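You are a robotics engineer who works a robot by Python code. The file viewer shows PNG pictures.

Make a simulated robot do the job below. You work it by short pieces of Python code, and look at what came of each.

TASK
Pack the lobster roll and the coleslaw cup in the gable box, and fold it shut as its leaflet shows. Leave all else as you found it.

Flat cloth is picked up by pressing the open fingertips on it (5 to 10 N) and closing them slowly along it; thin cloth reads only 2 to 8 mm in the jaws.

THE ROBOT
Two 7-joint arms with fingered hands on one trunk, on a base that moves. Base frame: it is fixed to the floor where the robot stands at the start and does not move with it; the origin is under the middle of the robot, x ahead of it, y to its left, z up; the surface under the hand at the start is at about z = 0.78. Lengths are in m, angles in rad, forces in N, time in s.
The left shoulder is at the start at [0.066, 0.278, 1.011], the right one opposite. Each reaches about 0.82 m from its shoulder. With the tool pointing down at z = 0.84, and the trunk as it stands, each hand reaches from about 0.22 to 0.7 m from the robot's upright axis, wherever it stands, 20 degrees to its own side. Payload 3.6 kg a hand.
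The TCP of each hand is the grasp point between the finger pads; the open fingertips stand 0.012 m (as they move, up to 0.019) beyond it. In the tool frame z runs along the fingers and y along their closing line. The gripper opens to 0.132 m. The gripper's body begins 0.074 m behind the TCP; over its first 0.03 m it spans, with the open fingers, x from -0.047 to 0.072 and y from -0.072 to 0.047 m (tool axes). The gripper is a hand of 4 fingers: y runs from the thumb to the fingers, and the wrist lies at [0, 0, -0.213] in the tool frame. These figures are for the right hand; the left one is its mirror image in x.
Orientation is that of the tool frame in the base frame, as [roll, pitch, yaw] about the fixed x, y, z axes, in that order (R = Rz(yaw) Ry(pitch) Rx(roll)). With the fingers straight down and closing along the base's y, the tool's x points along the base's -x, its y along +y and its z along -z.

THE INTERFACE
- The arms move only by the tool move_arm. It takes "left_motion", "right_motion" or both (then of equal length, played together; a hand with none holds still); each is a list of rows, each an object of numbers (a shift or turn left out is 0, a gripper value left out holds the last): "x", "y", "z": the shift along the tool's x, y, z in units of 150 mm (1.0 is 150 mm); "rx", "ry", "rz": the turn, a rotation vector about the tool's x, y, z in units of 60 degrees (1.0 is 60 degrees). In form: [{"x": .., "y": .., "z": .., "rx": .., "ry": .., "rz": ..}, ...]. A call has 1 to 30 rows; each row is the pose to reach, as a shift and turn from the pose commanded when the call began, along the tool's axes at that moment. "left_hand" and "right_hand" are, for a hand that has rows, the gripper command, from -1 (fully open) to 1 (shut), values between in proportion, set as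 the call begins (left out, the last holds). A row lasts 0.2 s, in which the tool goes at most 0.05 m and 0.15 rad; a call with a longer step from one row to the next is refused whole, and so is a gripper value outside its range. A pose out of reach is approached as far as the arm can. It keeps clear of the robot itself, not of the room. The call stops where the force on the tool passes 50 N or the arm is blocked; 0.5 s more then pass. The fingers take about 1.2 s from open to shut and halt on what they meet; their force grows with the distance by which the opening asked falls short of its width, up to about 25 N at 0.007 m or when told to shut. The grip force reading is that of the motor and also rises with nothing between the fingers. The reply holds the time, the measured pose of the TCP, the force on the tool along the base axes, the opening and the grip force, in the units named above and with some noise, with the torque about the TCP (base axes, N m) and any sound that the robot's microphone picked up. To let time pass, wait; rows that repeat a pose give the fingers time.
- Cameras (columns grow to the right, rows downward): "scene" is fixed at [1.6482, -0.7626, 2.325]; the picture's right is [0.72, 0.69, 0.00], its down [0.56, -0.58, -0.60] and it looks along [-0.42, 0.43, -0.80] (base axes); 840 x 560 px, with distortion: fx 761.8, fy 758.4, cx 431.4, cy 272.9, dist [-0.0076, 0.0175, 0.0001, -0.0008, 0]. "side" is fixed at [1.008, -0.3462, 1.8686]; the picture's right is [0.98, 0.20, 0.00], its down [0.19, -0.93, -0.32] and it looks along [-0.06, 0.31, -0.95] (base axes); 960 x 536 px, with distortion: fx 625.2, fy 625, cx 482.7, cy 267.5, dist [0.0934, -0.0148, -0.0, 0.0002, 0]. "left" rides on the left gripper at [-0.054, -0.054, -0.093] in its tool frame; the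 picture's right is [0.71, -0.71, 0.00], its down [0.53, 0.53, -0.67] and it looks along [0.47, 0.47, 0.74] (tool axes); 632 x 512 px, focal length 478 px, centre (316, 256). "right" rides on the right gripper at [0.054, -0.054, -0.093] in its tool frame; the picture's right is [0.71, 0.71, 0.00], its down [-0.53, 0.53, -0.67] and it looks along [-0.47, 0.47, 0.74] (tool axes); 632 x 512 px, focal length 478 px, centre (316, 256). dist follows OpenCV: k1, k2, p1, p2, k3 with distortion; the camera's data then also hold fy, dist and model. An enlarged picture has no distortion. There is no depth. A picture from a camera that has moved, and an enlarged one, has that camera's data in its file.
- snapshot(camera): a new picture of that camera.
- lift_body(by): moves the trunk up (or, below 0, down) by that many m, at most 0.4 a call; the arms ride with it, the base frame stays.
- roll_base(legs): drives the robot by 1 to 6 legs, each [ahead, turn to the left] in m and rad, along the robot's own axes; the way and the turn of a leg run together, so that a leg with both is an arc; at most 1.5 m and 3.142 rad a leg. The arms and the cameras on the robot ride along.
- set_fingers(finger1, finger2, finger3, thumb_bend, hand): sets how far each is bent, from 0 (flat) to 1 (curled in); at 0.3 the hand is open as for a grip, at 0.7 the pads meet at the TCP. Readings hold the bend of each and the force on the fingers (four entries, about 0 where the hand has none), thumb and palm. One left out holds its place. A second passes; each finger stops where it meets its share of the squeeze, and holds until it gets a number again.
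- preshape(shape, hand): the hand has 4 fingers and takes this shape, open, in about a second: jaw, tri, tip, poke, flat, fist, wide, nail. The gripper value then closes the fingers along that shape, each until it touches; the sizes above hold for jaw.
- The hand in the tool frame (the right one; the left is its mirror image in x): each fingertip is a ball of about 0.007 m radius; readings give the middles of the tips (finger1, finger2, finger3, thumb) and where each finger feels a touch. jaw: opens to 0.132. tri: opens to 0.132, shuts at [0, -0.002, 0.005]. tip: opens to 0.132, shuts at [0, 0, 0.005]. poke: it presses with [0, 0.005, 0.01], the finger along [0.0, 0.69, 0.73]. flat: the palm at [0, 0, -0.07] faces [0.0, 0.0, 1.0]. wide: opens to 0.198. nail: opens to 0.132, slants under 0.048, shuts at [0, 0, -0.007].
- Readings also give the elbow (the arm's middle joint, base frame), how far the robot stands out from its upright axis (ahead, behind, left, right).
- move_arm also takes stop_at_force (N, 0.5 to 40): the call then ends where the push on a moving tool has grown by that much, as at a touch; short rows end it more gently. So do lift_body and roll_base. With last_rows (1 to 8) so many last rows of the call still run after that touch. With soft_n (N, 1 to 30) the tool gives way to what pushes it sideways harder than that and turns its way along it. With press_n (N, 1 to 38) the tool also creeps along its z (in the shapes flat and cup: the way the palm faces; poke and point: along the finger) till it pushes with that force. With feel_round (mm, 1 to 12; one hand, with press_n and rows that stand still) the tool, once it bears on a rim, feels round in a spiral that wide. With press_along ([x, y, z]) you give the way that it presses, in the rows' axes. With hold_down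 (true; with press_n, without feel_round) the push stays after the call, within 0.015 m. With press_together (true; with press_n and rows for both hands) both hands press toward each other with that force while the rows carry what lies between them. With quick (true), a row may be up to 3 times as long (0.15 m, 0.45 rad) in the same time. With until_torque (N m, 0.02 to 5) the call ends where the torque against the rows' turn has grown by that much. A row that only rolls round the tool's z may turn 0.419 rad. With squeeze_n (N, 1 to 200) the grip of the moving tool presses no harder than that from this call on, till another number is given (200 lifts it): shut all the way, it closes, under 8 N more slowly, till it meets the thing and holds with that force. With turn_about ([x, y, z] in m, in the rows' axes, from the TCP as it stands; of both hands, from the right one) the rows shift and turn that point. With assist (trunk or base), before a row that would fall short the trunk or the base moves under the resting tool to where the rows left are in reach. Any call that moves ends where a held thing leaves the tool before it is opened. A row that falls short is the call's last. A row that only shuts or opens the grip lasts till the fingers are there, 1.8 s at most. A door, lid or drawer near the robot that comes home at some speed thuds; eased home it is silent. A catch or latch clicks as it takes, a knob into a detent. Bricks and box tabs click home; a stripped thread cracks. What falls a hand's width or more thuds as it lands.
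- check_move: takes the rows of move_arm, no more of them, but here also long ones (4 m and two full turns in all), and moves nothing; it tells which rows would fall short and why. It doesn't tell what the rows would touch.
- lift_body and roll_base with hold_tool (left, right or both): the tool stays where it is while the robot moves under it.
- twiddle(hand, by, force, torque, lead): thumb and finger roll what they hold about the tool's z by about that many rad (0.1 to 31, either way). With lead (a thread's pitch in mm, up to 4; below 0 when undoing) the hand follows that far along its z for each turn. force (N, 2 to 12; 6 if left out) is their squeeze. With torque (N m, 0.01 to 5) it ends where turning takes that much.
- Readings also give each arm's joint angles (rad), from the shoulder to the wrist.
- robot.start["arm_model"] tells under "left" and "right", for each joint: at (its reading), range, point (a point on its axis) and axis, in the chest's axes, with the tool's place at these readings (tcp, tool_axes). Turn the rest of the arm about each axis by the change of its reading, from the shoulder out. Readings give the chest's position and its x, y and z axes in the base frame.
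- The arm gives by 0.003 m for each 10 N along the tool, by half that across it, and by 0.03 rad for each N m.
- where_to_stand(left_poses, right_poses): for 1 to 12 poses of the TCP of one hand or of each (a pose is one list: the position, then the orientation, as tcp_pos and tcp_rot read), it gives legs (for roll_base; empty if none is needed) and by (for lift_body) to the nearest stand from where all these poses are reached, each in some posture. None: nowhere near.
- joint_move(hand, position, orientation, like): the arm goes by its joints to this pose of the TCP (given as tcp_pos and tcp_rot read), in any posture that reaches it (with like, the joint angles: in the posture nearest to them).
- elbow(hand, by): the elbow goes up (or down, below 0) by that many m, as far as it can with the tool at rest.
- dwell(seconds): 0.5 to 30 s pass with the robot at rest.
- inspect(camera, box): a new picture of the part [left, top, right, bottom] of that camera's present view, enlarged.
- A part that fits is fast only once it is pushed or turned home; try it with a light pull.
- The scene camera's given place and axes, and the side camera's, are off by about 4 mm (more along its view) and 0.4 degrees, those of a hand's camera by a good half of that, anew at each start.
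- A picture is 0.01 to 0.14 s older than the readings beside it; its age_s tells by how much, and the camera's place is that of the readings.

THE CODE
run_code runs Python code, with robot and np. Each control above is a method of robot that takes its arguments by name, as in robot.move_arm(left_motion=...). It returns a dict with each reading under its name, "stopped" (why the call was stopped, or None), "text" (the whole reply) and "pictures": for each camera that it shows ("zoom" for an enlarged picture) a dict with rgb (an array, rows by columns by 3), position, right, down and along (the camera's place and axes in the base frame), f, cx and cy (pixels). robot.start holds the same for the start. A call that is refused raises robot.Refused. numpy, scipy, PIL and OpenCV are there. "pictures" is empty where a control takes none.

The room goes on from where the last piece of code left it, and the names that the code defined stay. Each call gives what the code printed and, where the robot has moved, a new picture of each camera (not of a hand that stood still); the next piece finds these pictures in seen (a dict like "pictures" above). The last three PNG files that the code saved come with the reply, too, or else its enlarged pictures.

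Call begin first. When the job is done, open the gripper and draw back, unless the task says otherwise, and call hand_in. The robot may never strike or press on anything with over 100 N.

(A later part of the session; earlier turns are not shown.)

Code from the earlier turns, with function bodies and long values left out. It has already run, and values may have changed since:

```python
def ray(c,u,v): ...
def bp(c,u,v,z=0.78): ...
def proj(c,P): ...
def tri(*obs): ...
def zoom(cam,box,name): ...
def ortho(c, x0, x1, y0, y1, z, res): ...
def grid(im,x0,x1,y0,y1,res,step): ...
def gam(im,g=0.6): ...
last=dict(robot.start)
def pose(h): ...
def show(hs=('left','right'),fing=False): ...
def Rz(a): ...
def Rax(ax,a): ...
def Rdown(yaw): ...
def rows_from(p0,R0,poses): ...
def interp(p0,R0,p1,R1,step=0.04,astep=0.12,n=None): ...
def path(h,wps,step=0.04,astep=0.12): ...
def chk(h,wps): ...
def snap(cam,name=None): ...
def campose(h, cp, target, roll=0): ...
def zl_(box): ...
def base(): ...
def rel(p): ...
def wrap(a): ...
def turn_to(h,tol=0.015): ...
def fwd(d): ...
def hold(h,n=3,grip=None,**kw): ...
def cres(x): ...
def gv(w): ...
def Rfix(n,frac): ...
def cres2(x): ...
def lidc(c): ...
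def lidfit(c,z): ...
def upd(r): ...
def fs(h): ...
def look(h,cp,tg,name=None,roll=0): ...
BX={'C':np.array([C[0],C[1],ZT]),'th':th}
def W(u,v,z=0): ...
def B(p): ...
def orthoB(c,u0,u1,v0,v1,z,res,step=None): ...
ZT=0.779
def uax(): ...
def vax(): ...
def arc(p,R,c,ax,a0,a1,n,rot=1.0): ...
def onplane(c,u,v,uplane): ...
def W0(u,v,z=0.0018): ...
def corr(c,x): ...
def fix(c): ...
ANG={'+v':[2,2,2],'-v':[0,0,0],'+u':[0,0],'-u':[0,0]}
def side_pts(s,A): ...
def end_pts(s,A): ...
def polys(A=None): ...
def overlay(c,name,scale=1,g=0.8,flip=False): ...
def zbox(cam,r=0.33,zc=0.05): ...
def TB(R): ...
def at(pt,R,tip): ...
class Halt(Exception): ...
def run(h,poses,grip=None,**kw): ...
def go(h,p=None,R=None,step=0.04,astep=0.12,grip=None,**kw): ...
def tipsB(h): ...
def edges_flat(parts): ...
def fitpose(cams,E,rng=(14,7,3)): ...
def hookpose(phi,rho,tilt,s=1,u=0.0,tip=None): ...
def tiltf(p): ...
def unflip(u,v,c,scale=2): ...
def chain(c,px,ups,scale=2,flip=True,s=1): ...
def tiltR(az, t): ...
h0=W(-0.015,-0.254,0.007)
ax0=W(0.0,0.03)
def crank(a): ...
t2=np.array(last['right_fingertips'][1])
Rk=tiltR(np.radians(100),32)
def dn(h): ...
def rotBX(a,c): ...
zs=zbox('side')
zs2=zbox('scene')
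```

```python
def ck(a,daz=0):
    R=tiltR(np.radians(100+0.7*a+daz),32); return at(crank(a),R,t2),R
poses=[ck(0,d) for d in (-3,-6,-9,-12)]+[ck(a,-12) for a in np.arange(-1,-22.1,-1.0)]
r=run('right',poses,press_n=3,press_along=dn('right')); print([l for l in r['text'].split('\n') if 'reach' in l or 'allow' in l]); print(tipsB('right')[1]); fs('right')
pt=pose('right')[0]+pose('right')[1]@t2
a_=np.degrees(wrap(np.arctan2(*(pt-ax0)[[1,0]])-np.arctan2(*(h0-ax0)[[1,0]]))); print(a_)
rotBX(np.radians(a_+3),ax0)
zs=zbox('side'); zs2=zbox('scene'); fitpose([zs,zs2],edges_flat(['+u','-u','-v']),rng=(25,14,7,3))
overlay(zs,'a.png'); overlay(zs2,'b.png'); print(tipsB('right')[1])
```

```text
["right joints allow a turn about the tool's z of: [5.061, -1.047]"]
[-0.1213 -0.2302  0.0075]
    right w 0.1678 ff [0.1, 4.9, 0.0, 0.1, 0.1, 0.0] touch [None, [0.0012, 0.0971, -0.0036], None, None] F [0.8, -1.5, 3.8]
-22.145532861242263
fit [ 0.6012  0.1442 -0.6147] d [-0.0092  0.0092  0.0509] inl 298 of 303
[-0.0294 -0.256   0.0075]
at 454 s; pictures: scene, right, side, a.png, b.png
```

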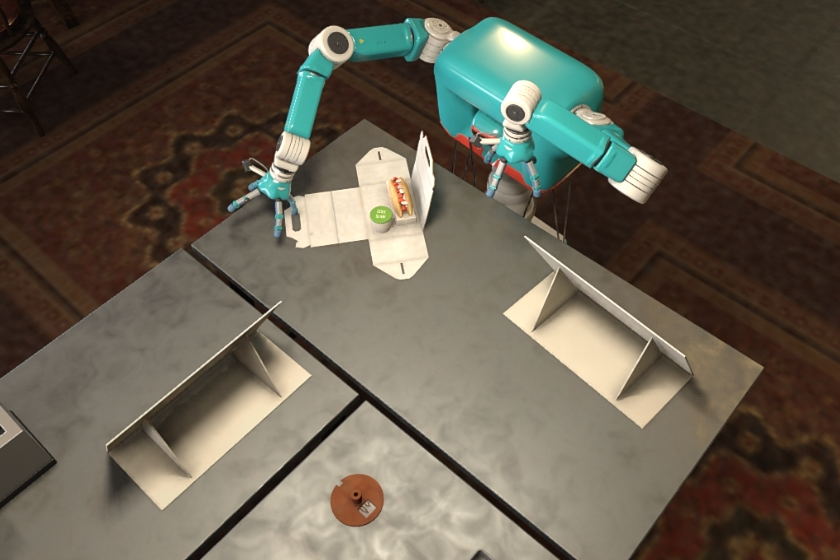

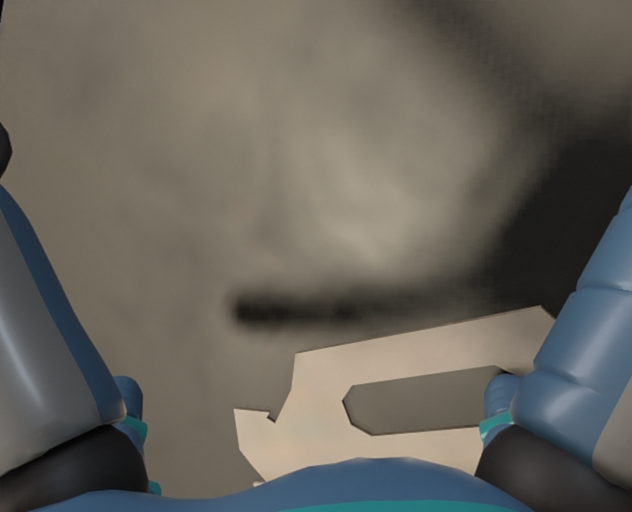

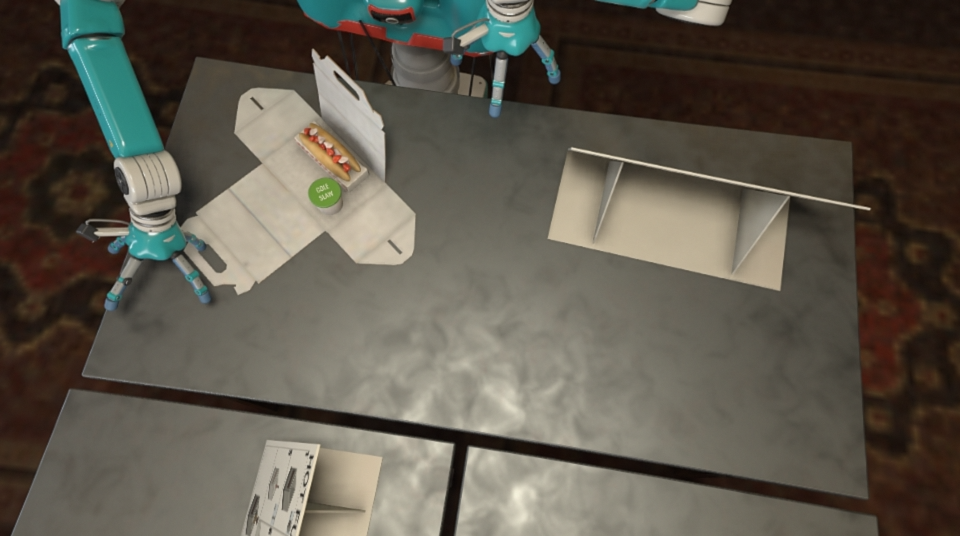

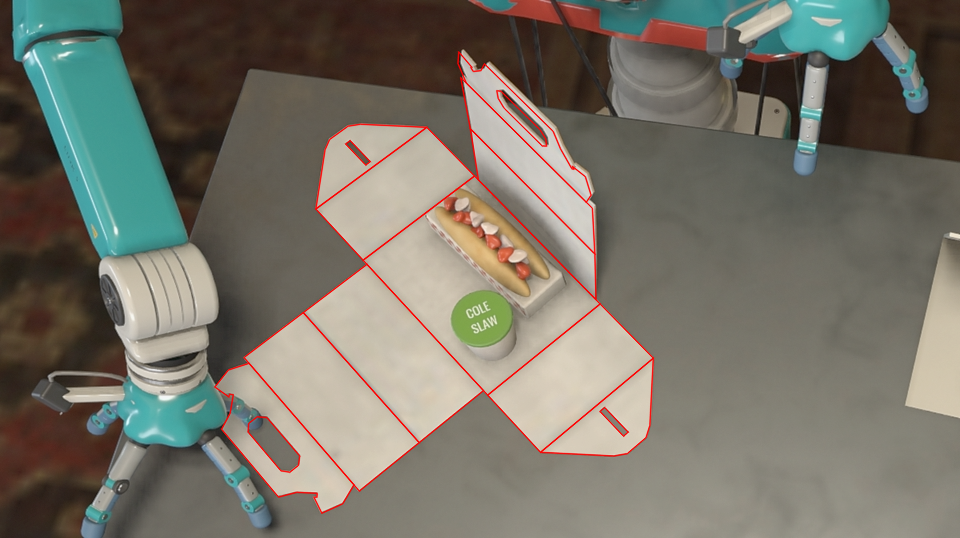

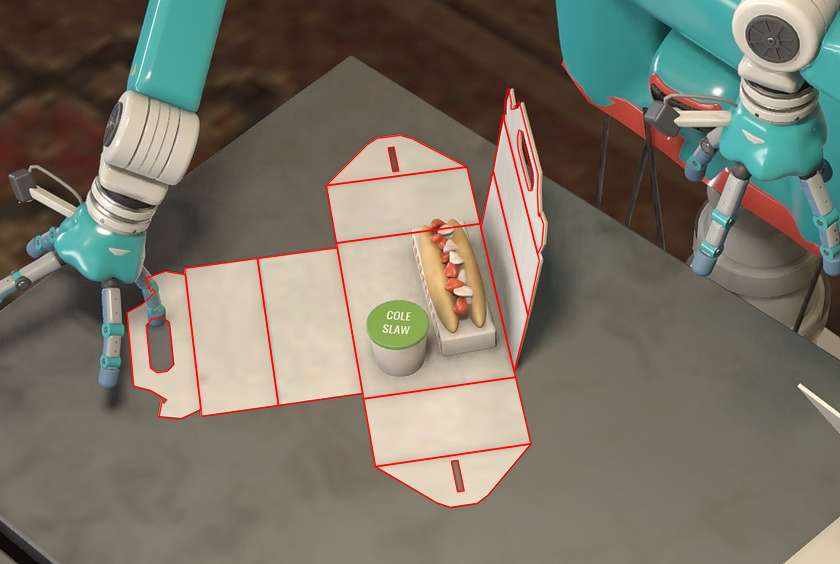

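```python
def tipw(h,t): p,R=pose(h); return p+R@t
pt=tipw('right',t2); pt[2]=ZT+0.0075; Rk=pose('right')[1]
dv=-0.053*vax()
r=run('right',[(at(pt+dv*k/14,Rk,t2),Rk) for k in range(1,15)],press_n=3.5,press_along=dn('right')); fs('right')
BX['C']=BX['C']+dv*0.95
zs=zbox('side'); zs2=zbox('scene'); fitpose([zs,zs2],edges_flat(['+u','-u','-v']),rng=(25,14,7,3)); print(tipsB('right')[1])
if abs(tipsB('right')[1][1]+0.257)<0.008:
    pt=tipw('right',t2); pt[2]=ZT+0.0075; ax1=W(0,0.075); Rk=pose('right')[1]
    def ck2(a): R=Rz(np.radians(0.5*a))@Rk; return at(ax1+Rz(np.radians(a))@(pt-ax1),R,t2),R
    A=[a for a in np.arange(-1,-30.1,-1.0) if (ax1+Rz(np.radians(a))@(pt-ax1))[0]>0.31]; print(A[-1])
    r=run('right',[ck2(a) for a in A],press_n=3,press_along=dn('right')); fs('right')
    rotBX(np.radians(A[-1]),ax1)
    zs=zbox('side'); zs2=zbox('scene'); fitpose([zs,zs2],edges_flat(['+u','-u','-v']),rng=(25,14,7,3)); print(tipsB('right')[1],tipw('right',t2))
overlay(zs,'a.png'); overlay(zs2,'b.png')
```

```text
right w 0.1679 ff [0.0, 3.8, 0.0, 0.0, 0.1, 0.1] touch [None, [0.0017, 0.0941, -0.0036], None, None] F [1.8, 0.8, 3.1]
fit [ 0.57    0.1122 -0.6022] d [-0.0022  0.0092  0.0125] inl 302 of 303
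[-0.0276 -0.2603  0.0062]
-24.0
    right w 0.1681 ff [0.0, 4.2, 0.0, 0.0, 0.0, 0.1] touch [None, [0.0021, 0.0993, -0.005], None, None] F [-0.7, -0.9, 3.4]
fit [ 0.5456  0.1318 -1.01  ] d [-0.0029 -0.003   0.0111] inl 295 of 304
[-0.0287 -0.2576  0.0078] [0.3123 0.0187 0.7863]
at 463 s; pictures: scene, right, side, a.png, b.png
```

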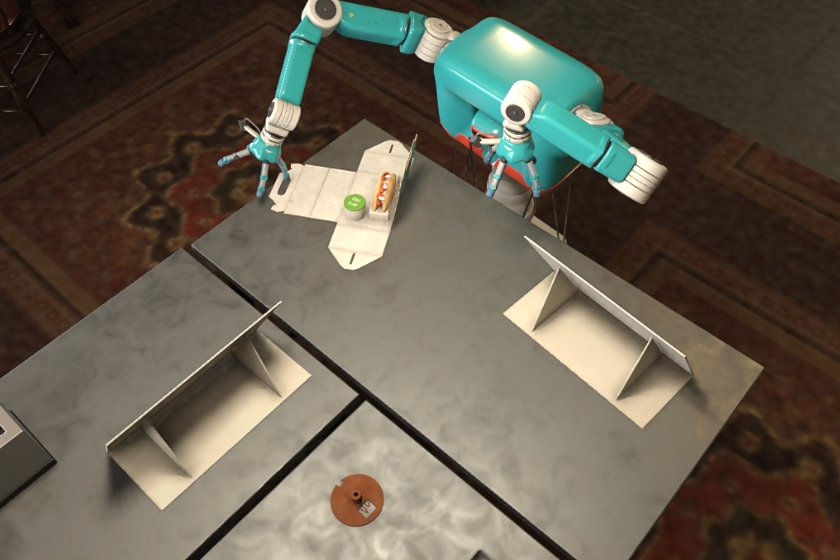

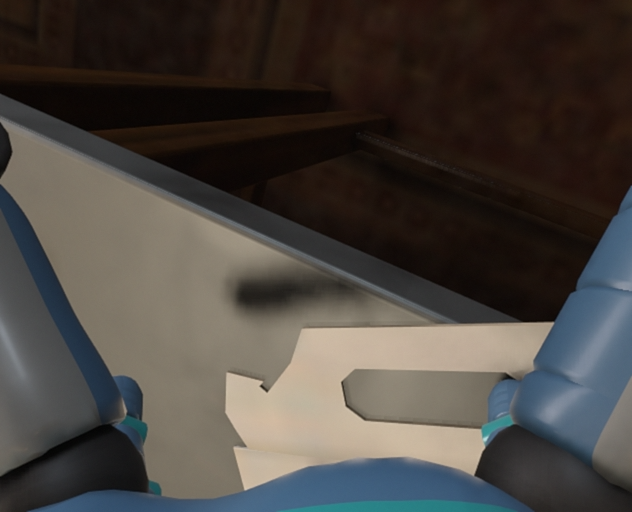

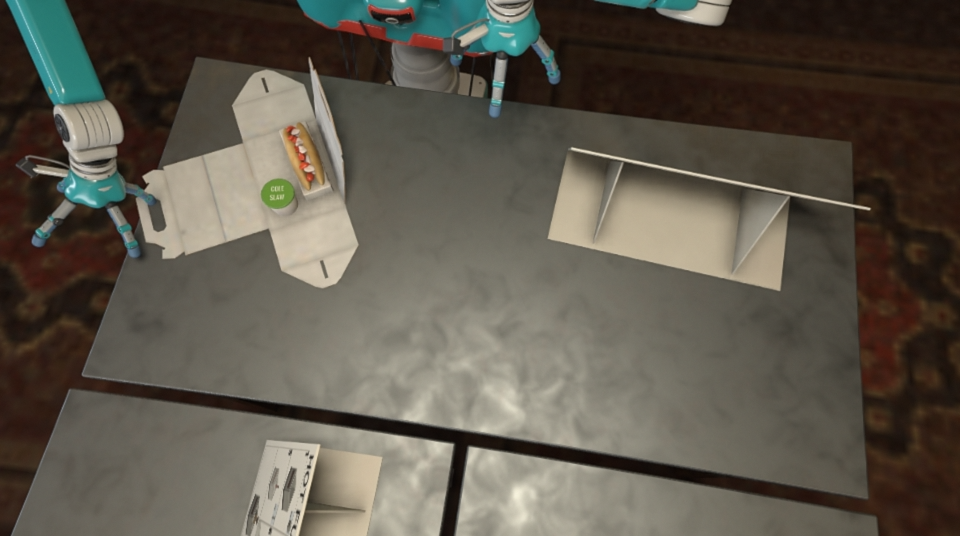

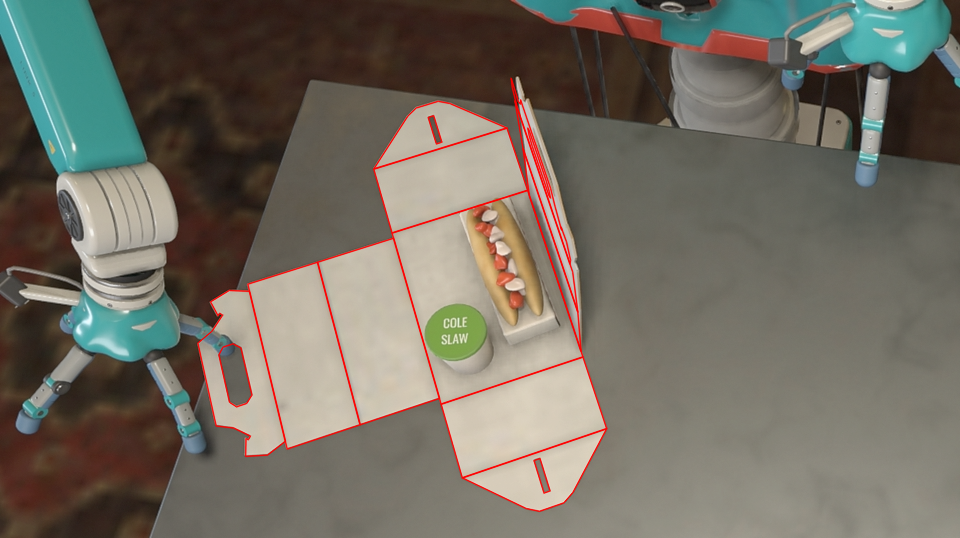

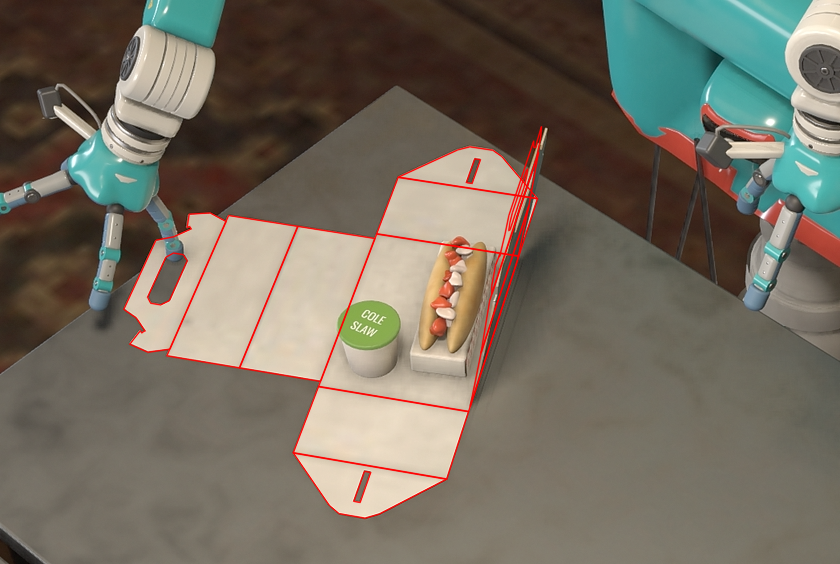

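```python
pt=tipw('right',t2); pt[2]=ZT+0.0065; Rk=pose('right')[1]
dv=-0.04*vax()
run('right',[(at(pt+dv*k/12,Rk,t2),Rk) for k in range(1,13)]); fs('right'); print(tipw('right',t2))
BX['C']=BX['C']+dv
zs=zbox('side'); zs2=zbox('scene'); fitpose([zs,zs2],edges_flat(['+u','-u','-v']),rng=(25,14,7,3)); print(tipsB('right')[1])
if abs(tipsB('right')[1][1]+0.257)<0.008:
    pt=tipw('right',t2); pt[2]=ZT+0.003; ax1=W(0,0.08); Rk=pose('right')[1]
    def ck2(a): R=Rz(np.radians(0.3*a))@Rk; return at(ax1+Rz(np.radians(a))@(pt-ax1),R,t2),R
    da=-90-np.degrees(BX['th']); print(da)
    run('right',[ck2(a) for a in np.linspace(0,da,30)]); fs('right')
    rotBX(np.radians(da),ax1)
    zs=zbox('side'); zs2=zbox('scene'); fitpose([zs,zs2],edges_flat(['+u','-u','-v']),rng=(25,14,7,3)); print(tipsB('right')[1],tipw('right',t2))
overlay(zs,'a.png'); overlay(zs2,'b.png')
```

```text
right w 0.1673 ff [0.0, 1.9, 0.1, 0.0, 0.1, 0.0] touch [None, [0.0017, 0.0899, -0.0012], None, None] F [1.4, 0.4, 0.8]
[ 0.2783 -0.0019  0.7857]
fit [ 0.51    0.1167 -0.9892] d [-0.0017  0.0062  0.0208] inl 296 of 302
[-0.0269 -0.262   0.0081]
-33.3211357429478
    right w 0.1683 ff [0.1, 0.3, 0.0, 0.0, 0.1, 0.0] touch [None, [0.0041, 0.0966, -0.0123], None, None] F [-0.3, 0.1, -0.2]
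fit [ 0.4942  0.1588 -1.5745] d [-0.0027 -0.0019 -0.0037] inl 300 of 304
[-0.0279 -0.2554  0.0021] [0.239  0.188  0.7805]
at 472 s; pictures: scene, right, side, a.png, b.png
```

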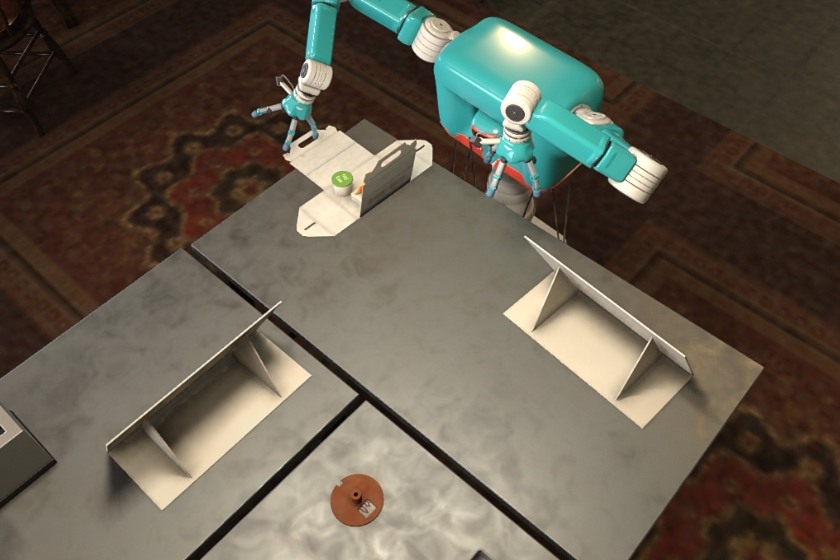

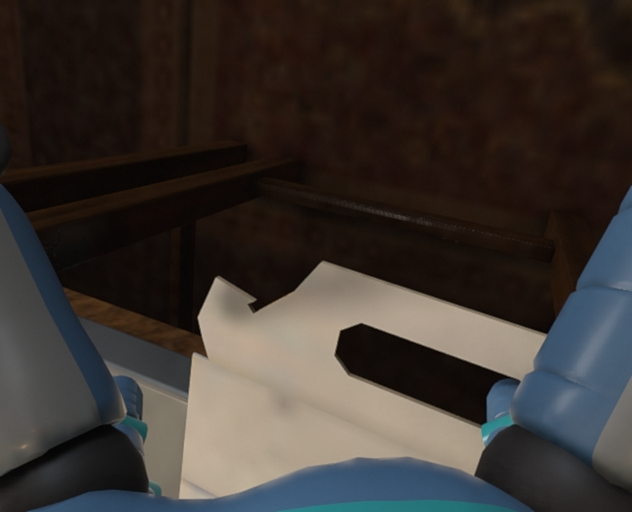

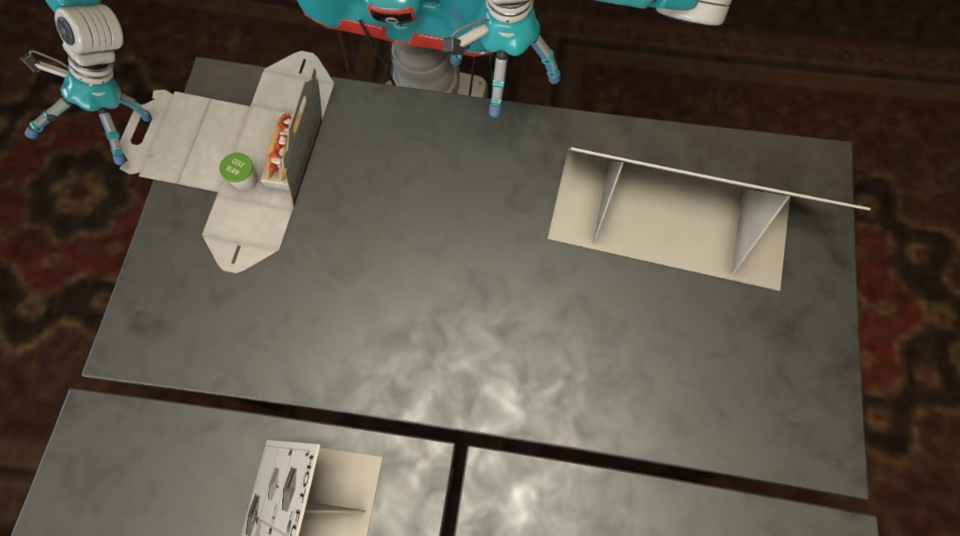

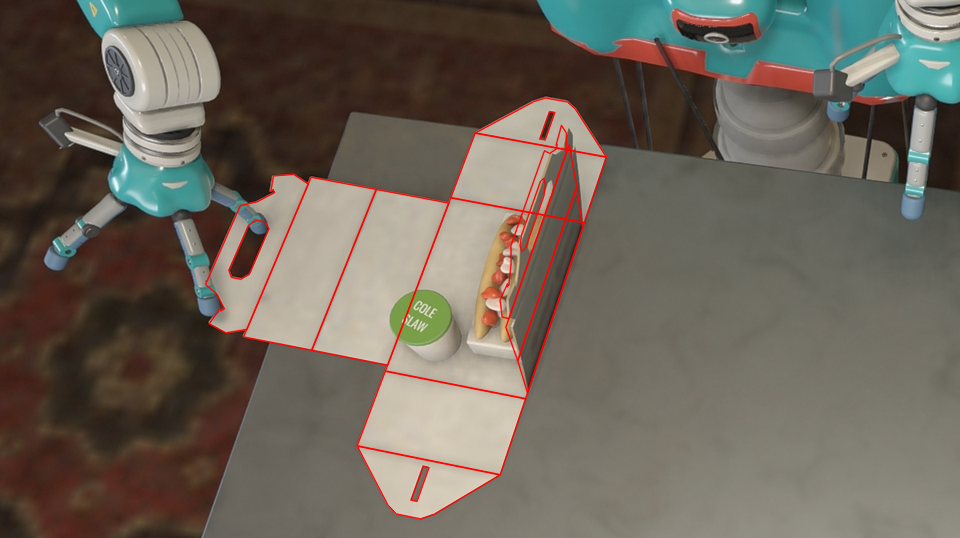

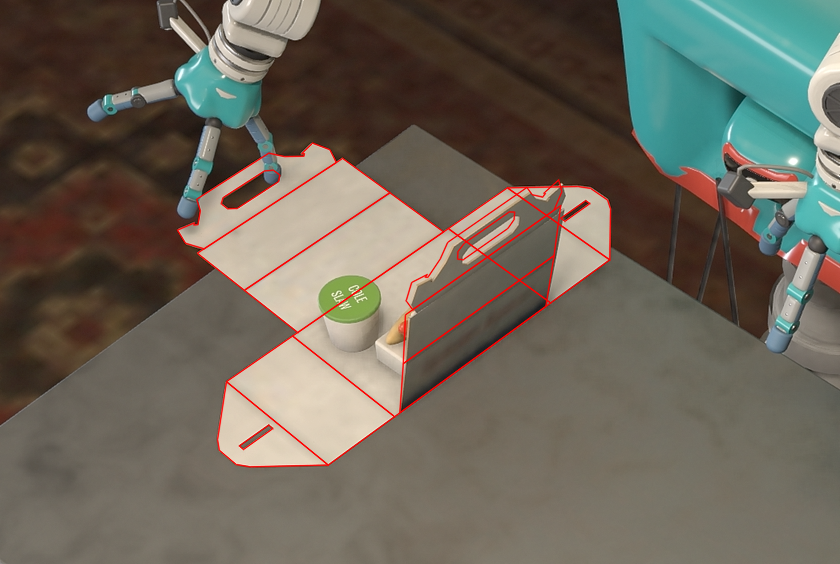

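```python
p,R=pose('right'); go('right',p+[0,-0.002,0.03],step=0.008); go('right',p+[-0.02,0.0,0.10],step=0.03)
go('right',[0.20,0.16,0.92],Rdown(BX['th']))
upd(robot.preshape(shape='wide',hand='right'))
upd(robot.set_fingers(thumb_bend=0.6,hand='right')); upd(robot.dwell(seconds=3)); show('right',True)
hkr=np.array(last['right_fingertips'][3])
def hookR(phi,rho,tilt,u=0.0):
    ph=np.radians(phi); R=Rax(uax(),np.radians(tilt))@Rdown(BX['th'])
    return at(W(u,-(0.072+rho*np.cos(ph)),0.001+rho*np.sin(ph)),R,hkr),R
chk('right',[hookR(15,0.26,15),hookR(-6,0.24,18),hookR(-6,0.2,18)]+[hookR(p,0.2,tiltf(p)) for p in range(10,121,10)])
zs2=zbox('scene'); overlay(zs2,'b.png')
```

```text
t 481.6 stopped None base [0.6785, 0.5804, -1.583] chest [0.6762, 0.5556, 1.0041]
  right p [0.2007, 0.1575, 0.9197] rot [3.141, 0.002, 1.568] F [0.9, 0.2, 0.1] w 0.1034 gf 0.1 elb [0.1209, 0.4376, 1.1451]
    bend [0.0, 0.0, 0.0, 0.66] ff [0.1, 0.1, 0.1, 0.0, 0.0, 0.0] tips [[0.1016, 0.0, -0.016], [0.0002, 0.1037, -0.0185], [-0.1019, 0.0004, -0.0148], [0.0006, -0.052, 0.0132]] q [2.159, 1.705, -1.986, 1.772, 1.934, -1.501, -1.197]
every row is in reach
right fingertips at the last pose, as now bent (base frame): [[0.543, 0.259, 1.01], [0.62, 0.156, 1.079], [0.542, 0.055, 1.009], [0.521, 0.157, 0.954]]
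at 482 s; pictures: scene, right, side, b.png
```

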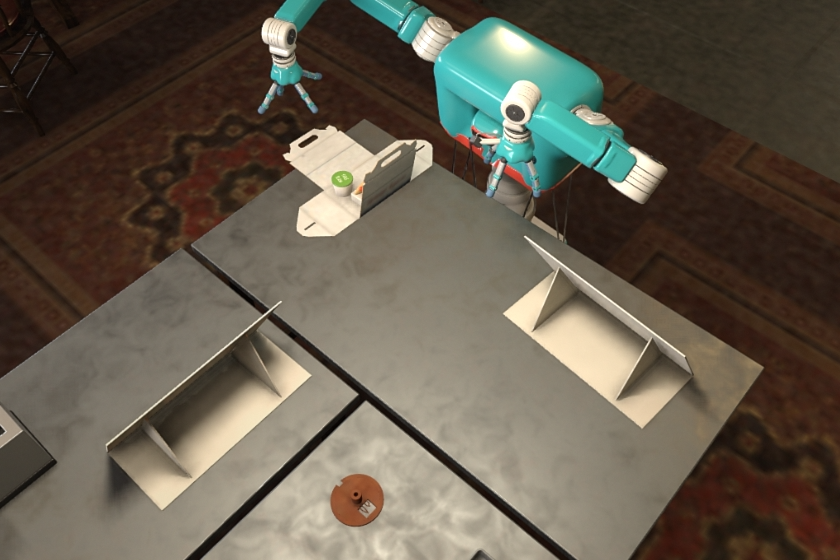

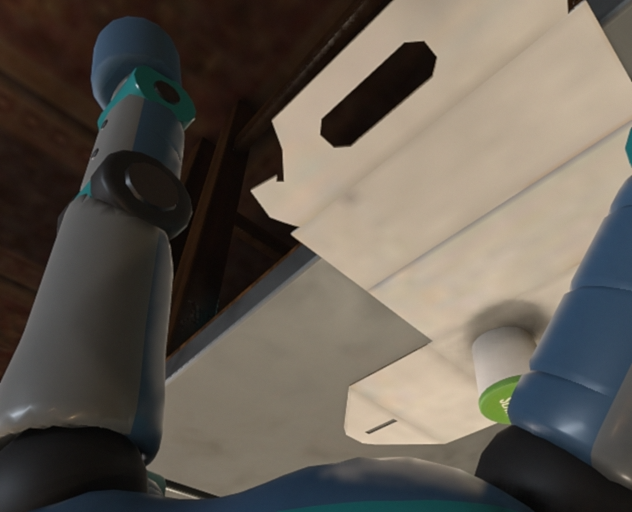

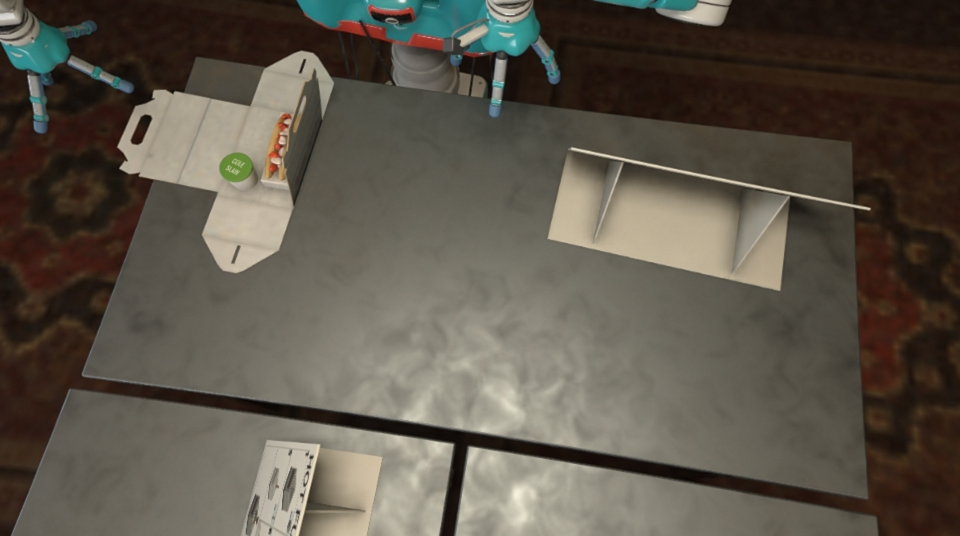

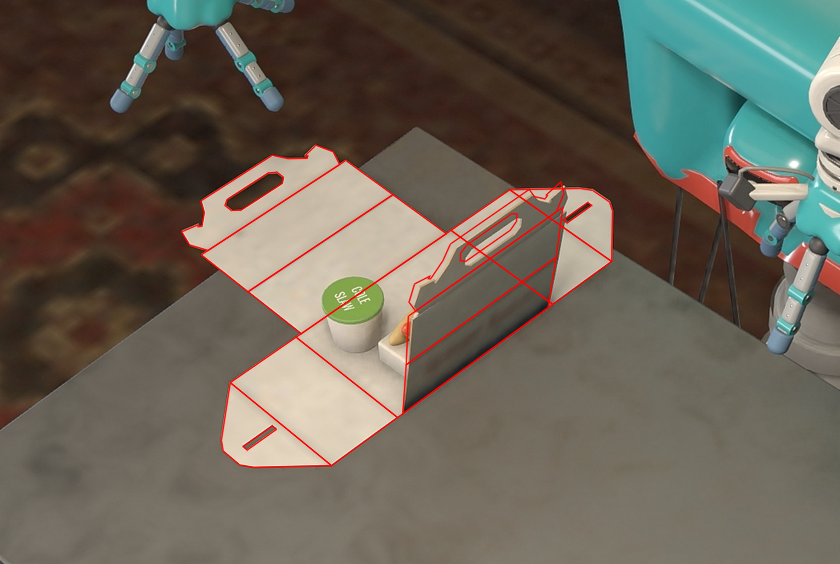

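```python
upd(robot.dwell(seconds=3)); print(last['right_bend'],last['right_fingertips'])
if last['right_fingertips'][3][1]<-0.03:
    upd(robot.preshape(shape='jaw',hand='right')); hold('right',3,grip=gv(0.036)); print(last['right_bend'],last['right_fingertips'])
    upd(robot.set_fingers(finger1=0,finger2=0,finger3=0,hand='right')); upd(robot.dwell(seconds=3)); print(last['right_bend'],last['right_fingertips'])
```

```text
[0.0, 0.0, 0.0, 0.66] [[0.1032, 0.0003, -0.0174], [0.0002, 0.1037, -0.0185], [-0.103, 0.0, -0.0156], [0.0006, -0.052, 0.0132]]
[0.6, 0.6, 0.6, 0.59] [[0.0242, -0.0001, 0.0049], [-0.0001, 0.0228, 0.0047], [-0.0227, 0.0, 0.0043], [-0.0004, -0.0241, 0.0058]]
[0.01, 0.0, 0.0, 0.59] [[0.098, -0.0001, -0.0121], [-0.0001, 0.0976, -0.0114], [-0.0991, -0.0006, -0.012], [0.0002, -0.0251, 0.0047]]
at 492 s; pictures: scene, right, side
```

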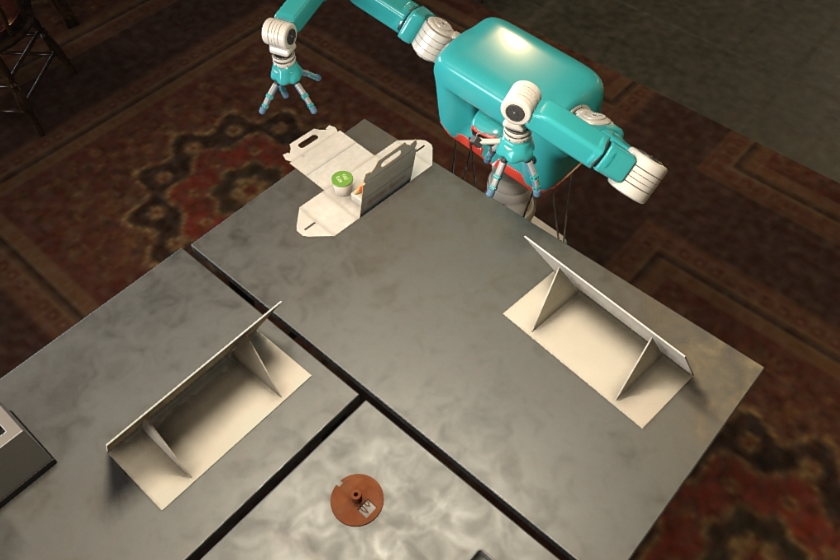

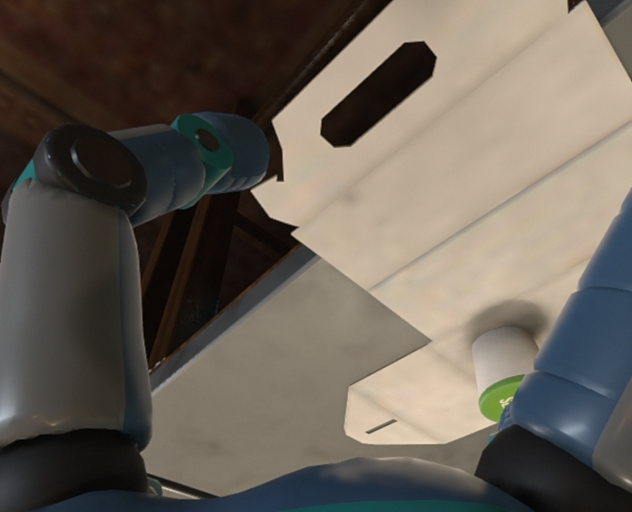

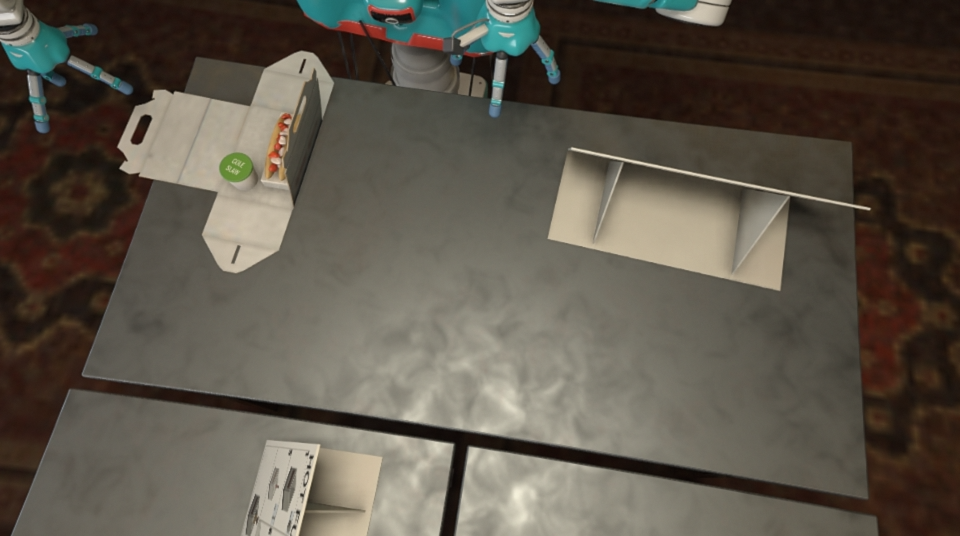

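```python
hkr=np.array(last['right_fingertips'][3])
def tiltg(p): return 22+max(0,p-30)*0.2
go('right',*hookR(12,0.255,22))
go('right',*hookR(-3.2,0.24,22),step=0.012)
go('right',*hookR(-3.8,0.2,22),step=0.006); print(tipsB('right')); fs('right')
run('right',[hookR(p,0.2,tiltg(p)) for p in np.arange(-2,20.1,2.0)]); fs('right')
if last['right_finger forces'][4]>0.15:
    run('right',[hookR(p,0.1995,tiltg(p)) for p in np.arange(22.5,102.6,2.5)]); upd(robot.dwell(seconds=1)); fs('right'); print(tipsB('right')[3])
ANG['-v']=[100,109,113]; ANG['+v']=[78.5,80,81]
zs=zbox('side',0.25,0.08); zs2=zbox('scene',0.25,0.08); overlay(zs,'a.png'); overlay(zs2,'b.png')
```

```text
[[-0.0983 -0.2553  0.0133]
 [-0.0003 -0.1643  0.0492]
 [ 0.0988 -0.2554  0.0128]
 [-0.0005 -0.272  -0.0118]]
    right w 0.0876 ff [0.0, 0.1, 0.0, 0.0, 0.4, 0.1] touch [None, None, None, [0.0, -0.0299, -0.0124]] F [0.1, 1.2, -0.2]
    right w 0.0877 ff [0.0, 0.0, 0.0, 0.0, 0.6, 0.1] touch [None, None, None, [0.0007, -0.0262, -0.0061]] F [-0.1, -0.3, -1.0]
    right w 0.0877 ff [0.1, 0.0, 0.0, 0.1, 0.3, 0.0] touch [None, None, None, [-0.0003, -0.0206, 0.0099]] F [-0.42, 0.05, 0.3]
[-0.0013 -0.0299  0.1954]
at 508 s; pictures: scene, right, side, a.png, b.png
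```

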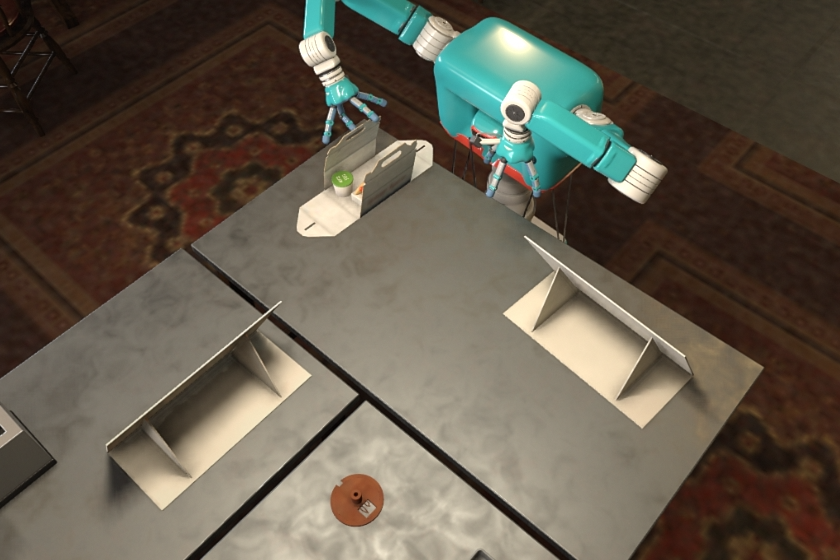

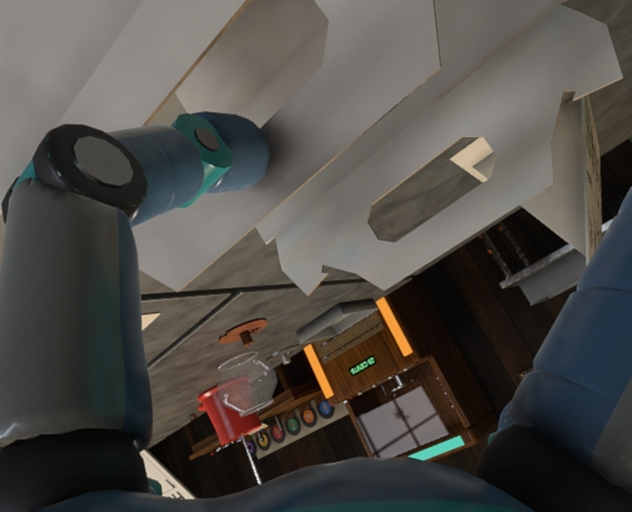

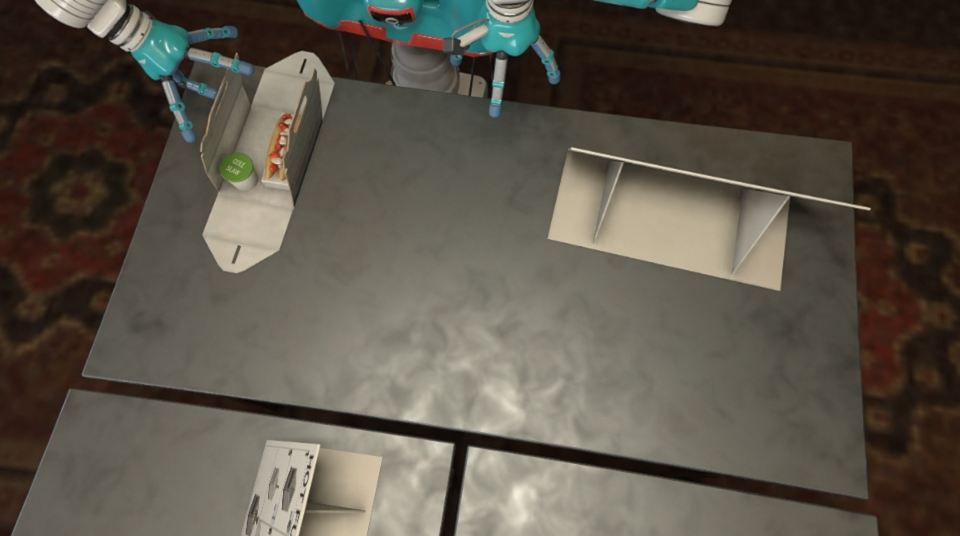

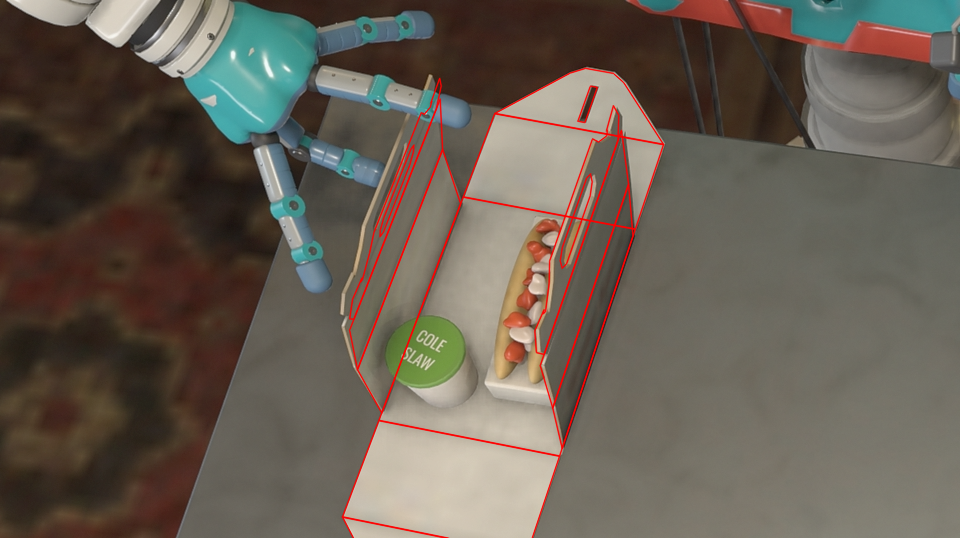

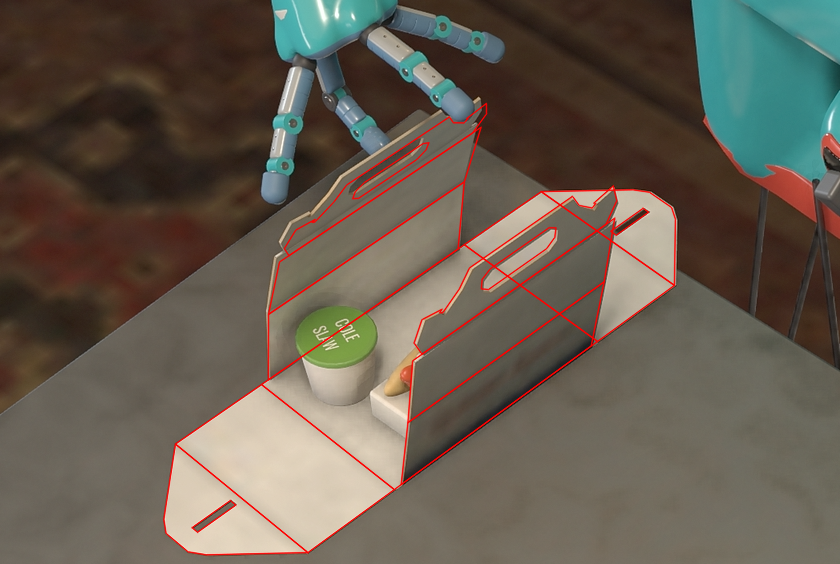

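```python
run('right',[hookR(p,0.1995,tiltg(p)) for p in np.arange(103.5,111.6,1)]); upd(robot.dwell(seconds=3)); fs('right')
ANG['-v']=[107,116,120]
zs2=zbox('scene',0.2,0.08); overlay(zs2,'a.png')
run('right',[hookR(p,0.2,tiltg(p)) for p in np.arange(109,64,-2.5)]); upd(robot.dwell(seconds=1)); fs('right')
p,R=pose('right'); go('right',p+[-0.05,0,0.05],step=0.02)
ANG['-v']=[79,80,81]
zs=zbox('side',0.25,0.08); zs2=zbox('scene',0.25,0.08); overlay(zs,'b.png'); overlay(zs2,'c.png')
```

```text
right w 0.0876 ff [0.1, 0.0, 0.0, 0.1, 0.5, 0.0] touch [None, None, None, [-0.0005, -0.0248, 0.0129]] F [-0.39, 0.25, 0.17]
    right w 0.0876 ff [0.1, 0.0, 0.1, 0.0, 0.0, 0.1] touch None F [-0.25, -0.1, -0.12]
at 520 s; pictures: scene, right, side, a.png, b.png, c.png
```

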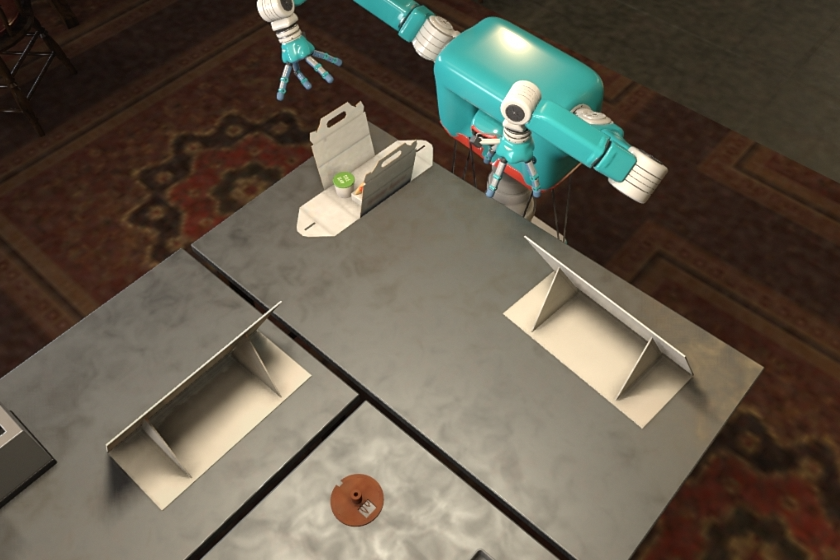

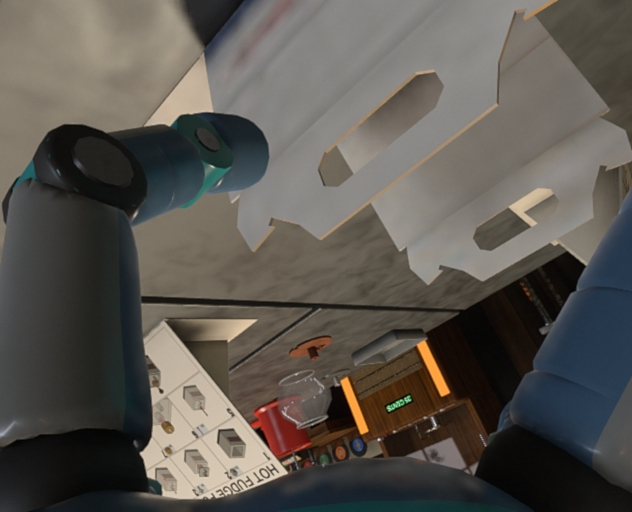

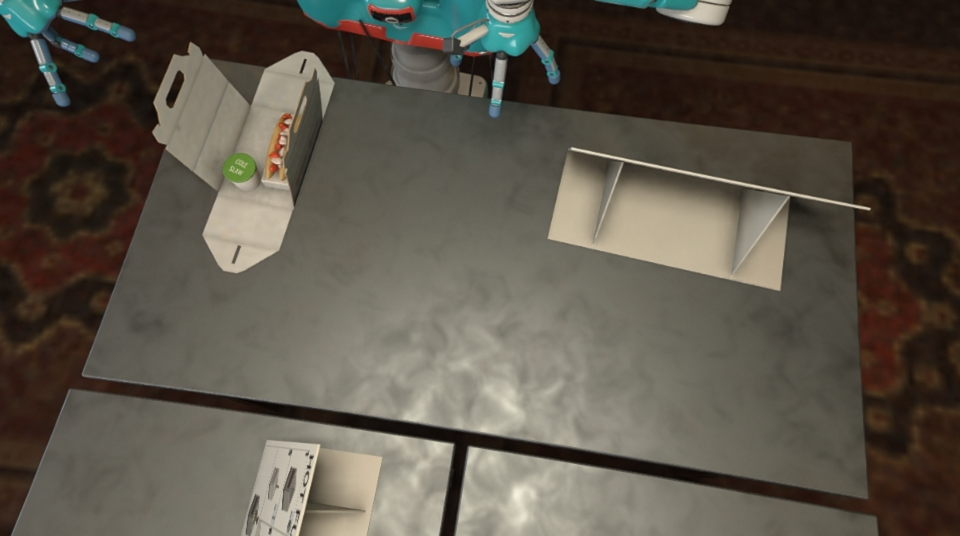

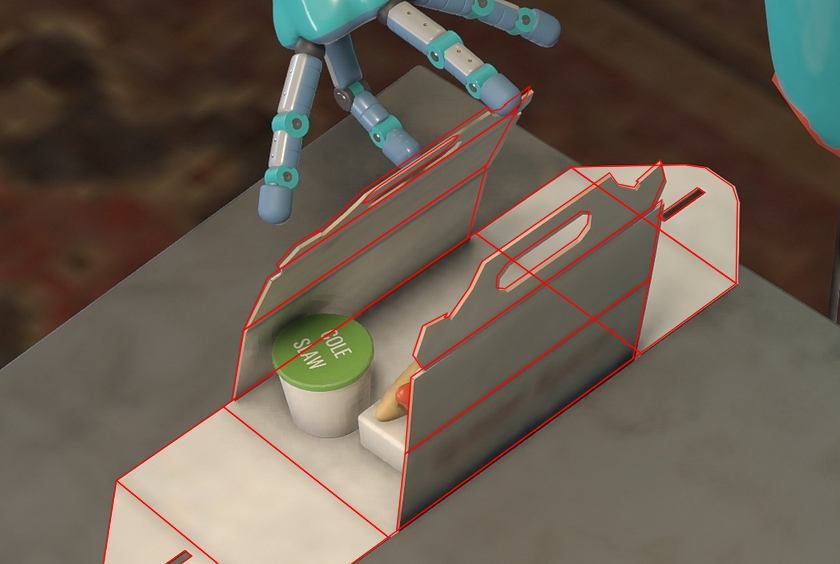

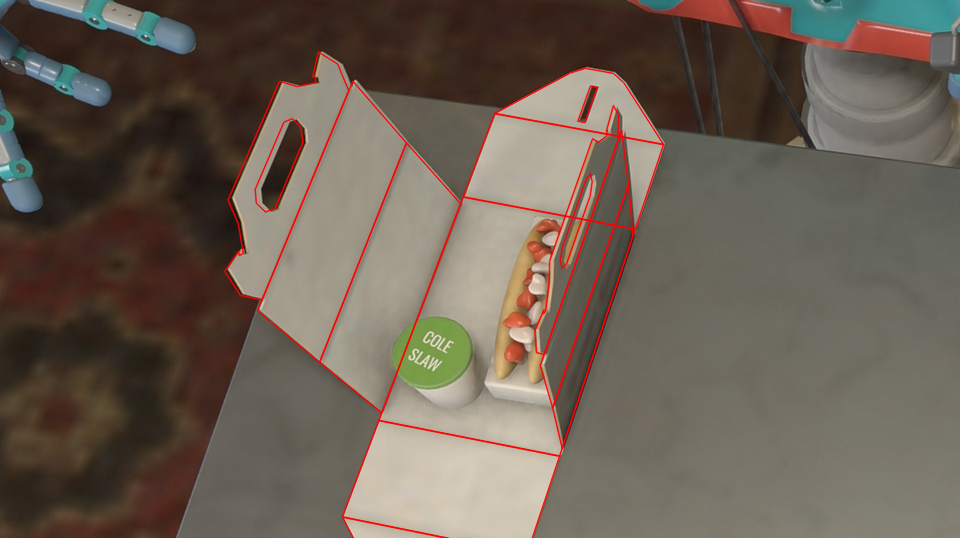

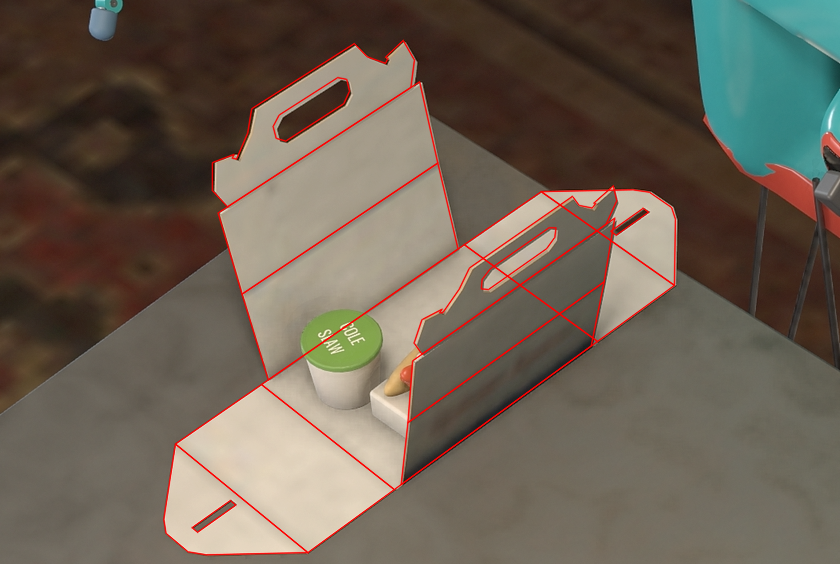

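```python
go('right',[0.28,0.24,1.08],Rdown(-np.pi/2))
fwd(base()[1]-0.88); print(base())
upd(robot.preshape(shape='flat',hand='right')); upd(robot.dwell(seconds=1)); show('right',True)
print(last['right_joint angles'])
```

```text
[ 0.6816  0.873  -1.587 ]
t 525.1 stopped None base [0.6816, 0.8729, -1.587] chest [0.6799, 0.8506, 1.0044]
  right p [0.2837, 0.5376, 1.0817] rot [-3.136, 0.006, 1.563] F [0.3, -0.7, 0.0] w 0.1259 gf 0.2 elb [0.1336, 0.7541, 1.1739]
    bend [0.59, 0.54, 0.59, 0.75] ff [0.1, 0.1, 0.0, 0.1, 0.0, 0.1] tips [[0.0185, 0.0002, 0.0121], [0.0006, 0.0254, 0.0144], [-0.018, -0.0007, 0.0137], [-0.0003, 0.0211, -0.0051]] q [2.471, 1.71, -1.731, 1.887, 2.175, -1.936, -0.867]
[2.471, 1.71, -1.731, 1.887, 2.175, -1.936, -0.867]
at 525 s; pictures: scene, right, left, side
```

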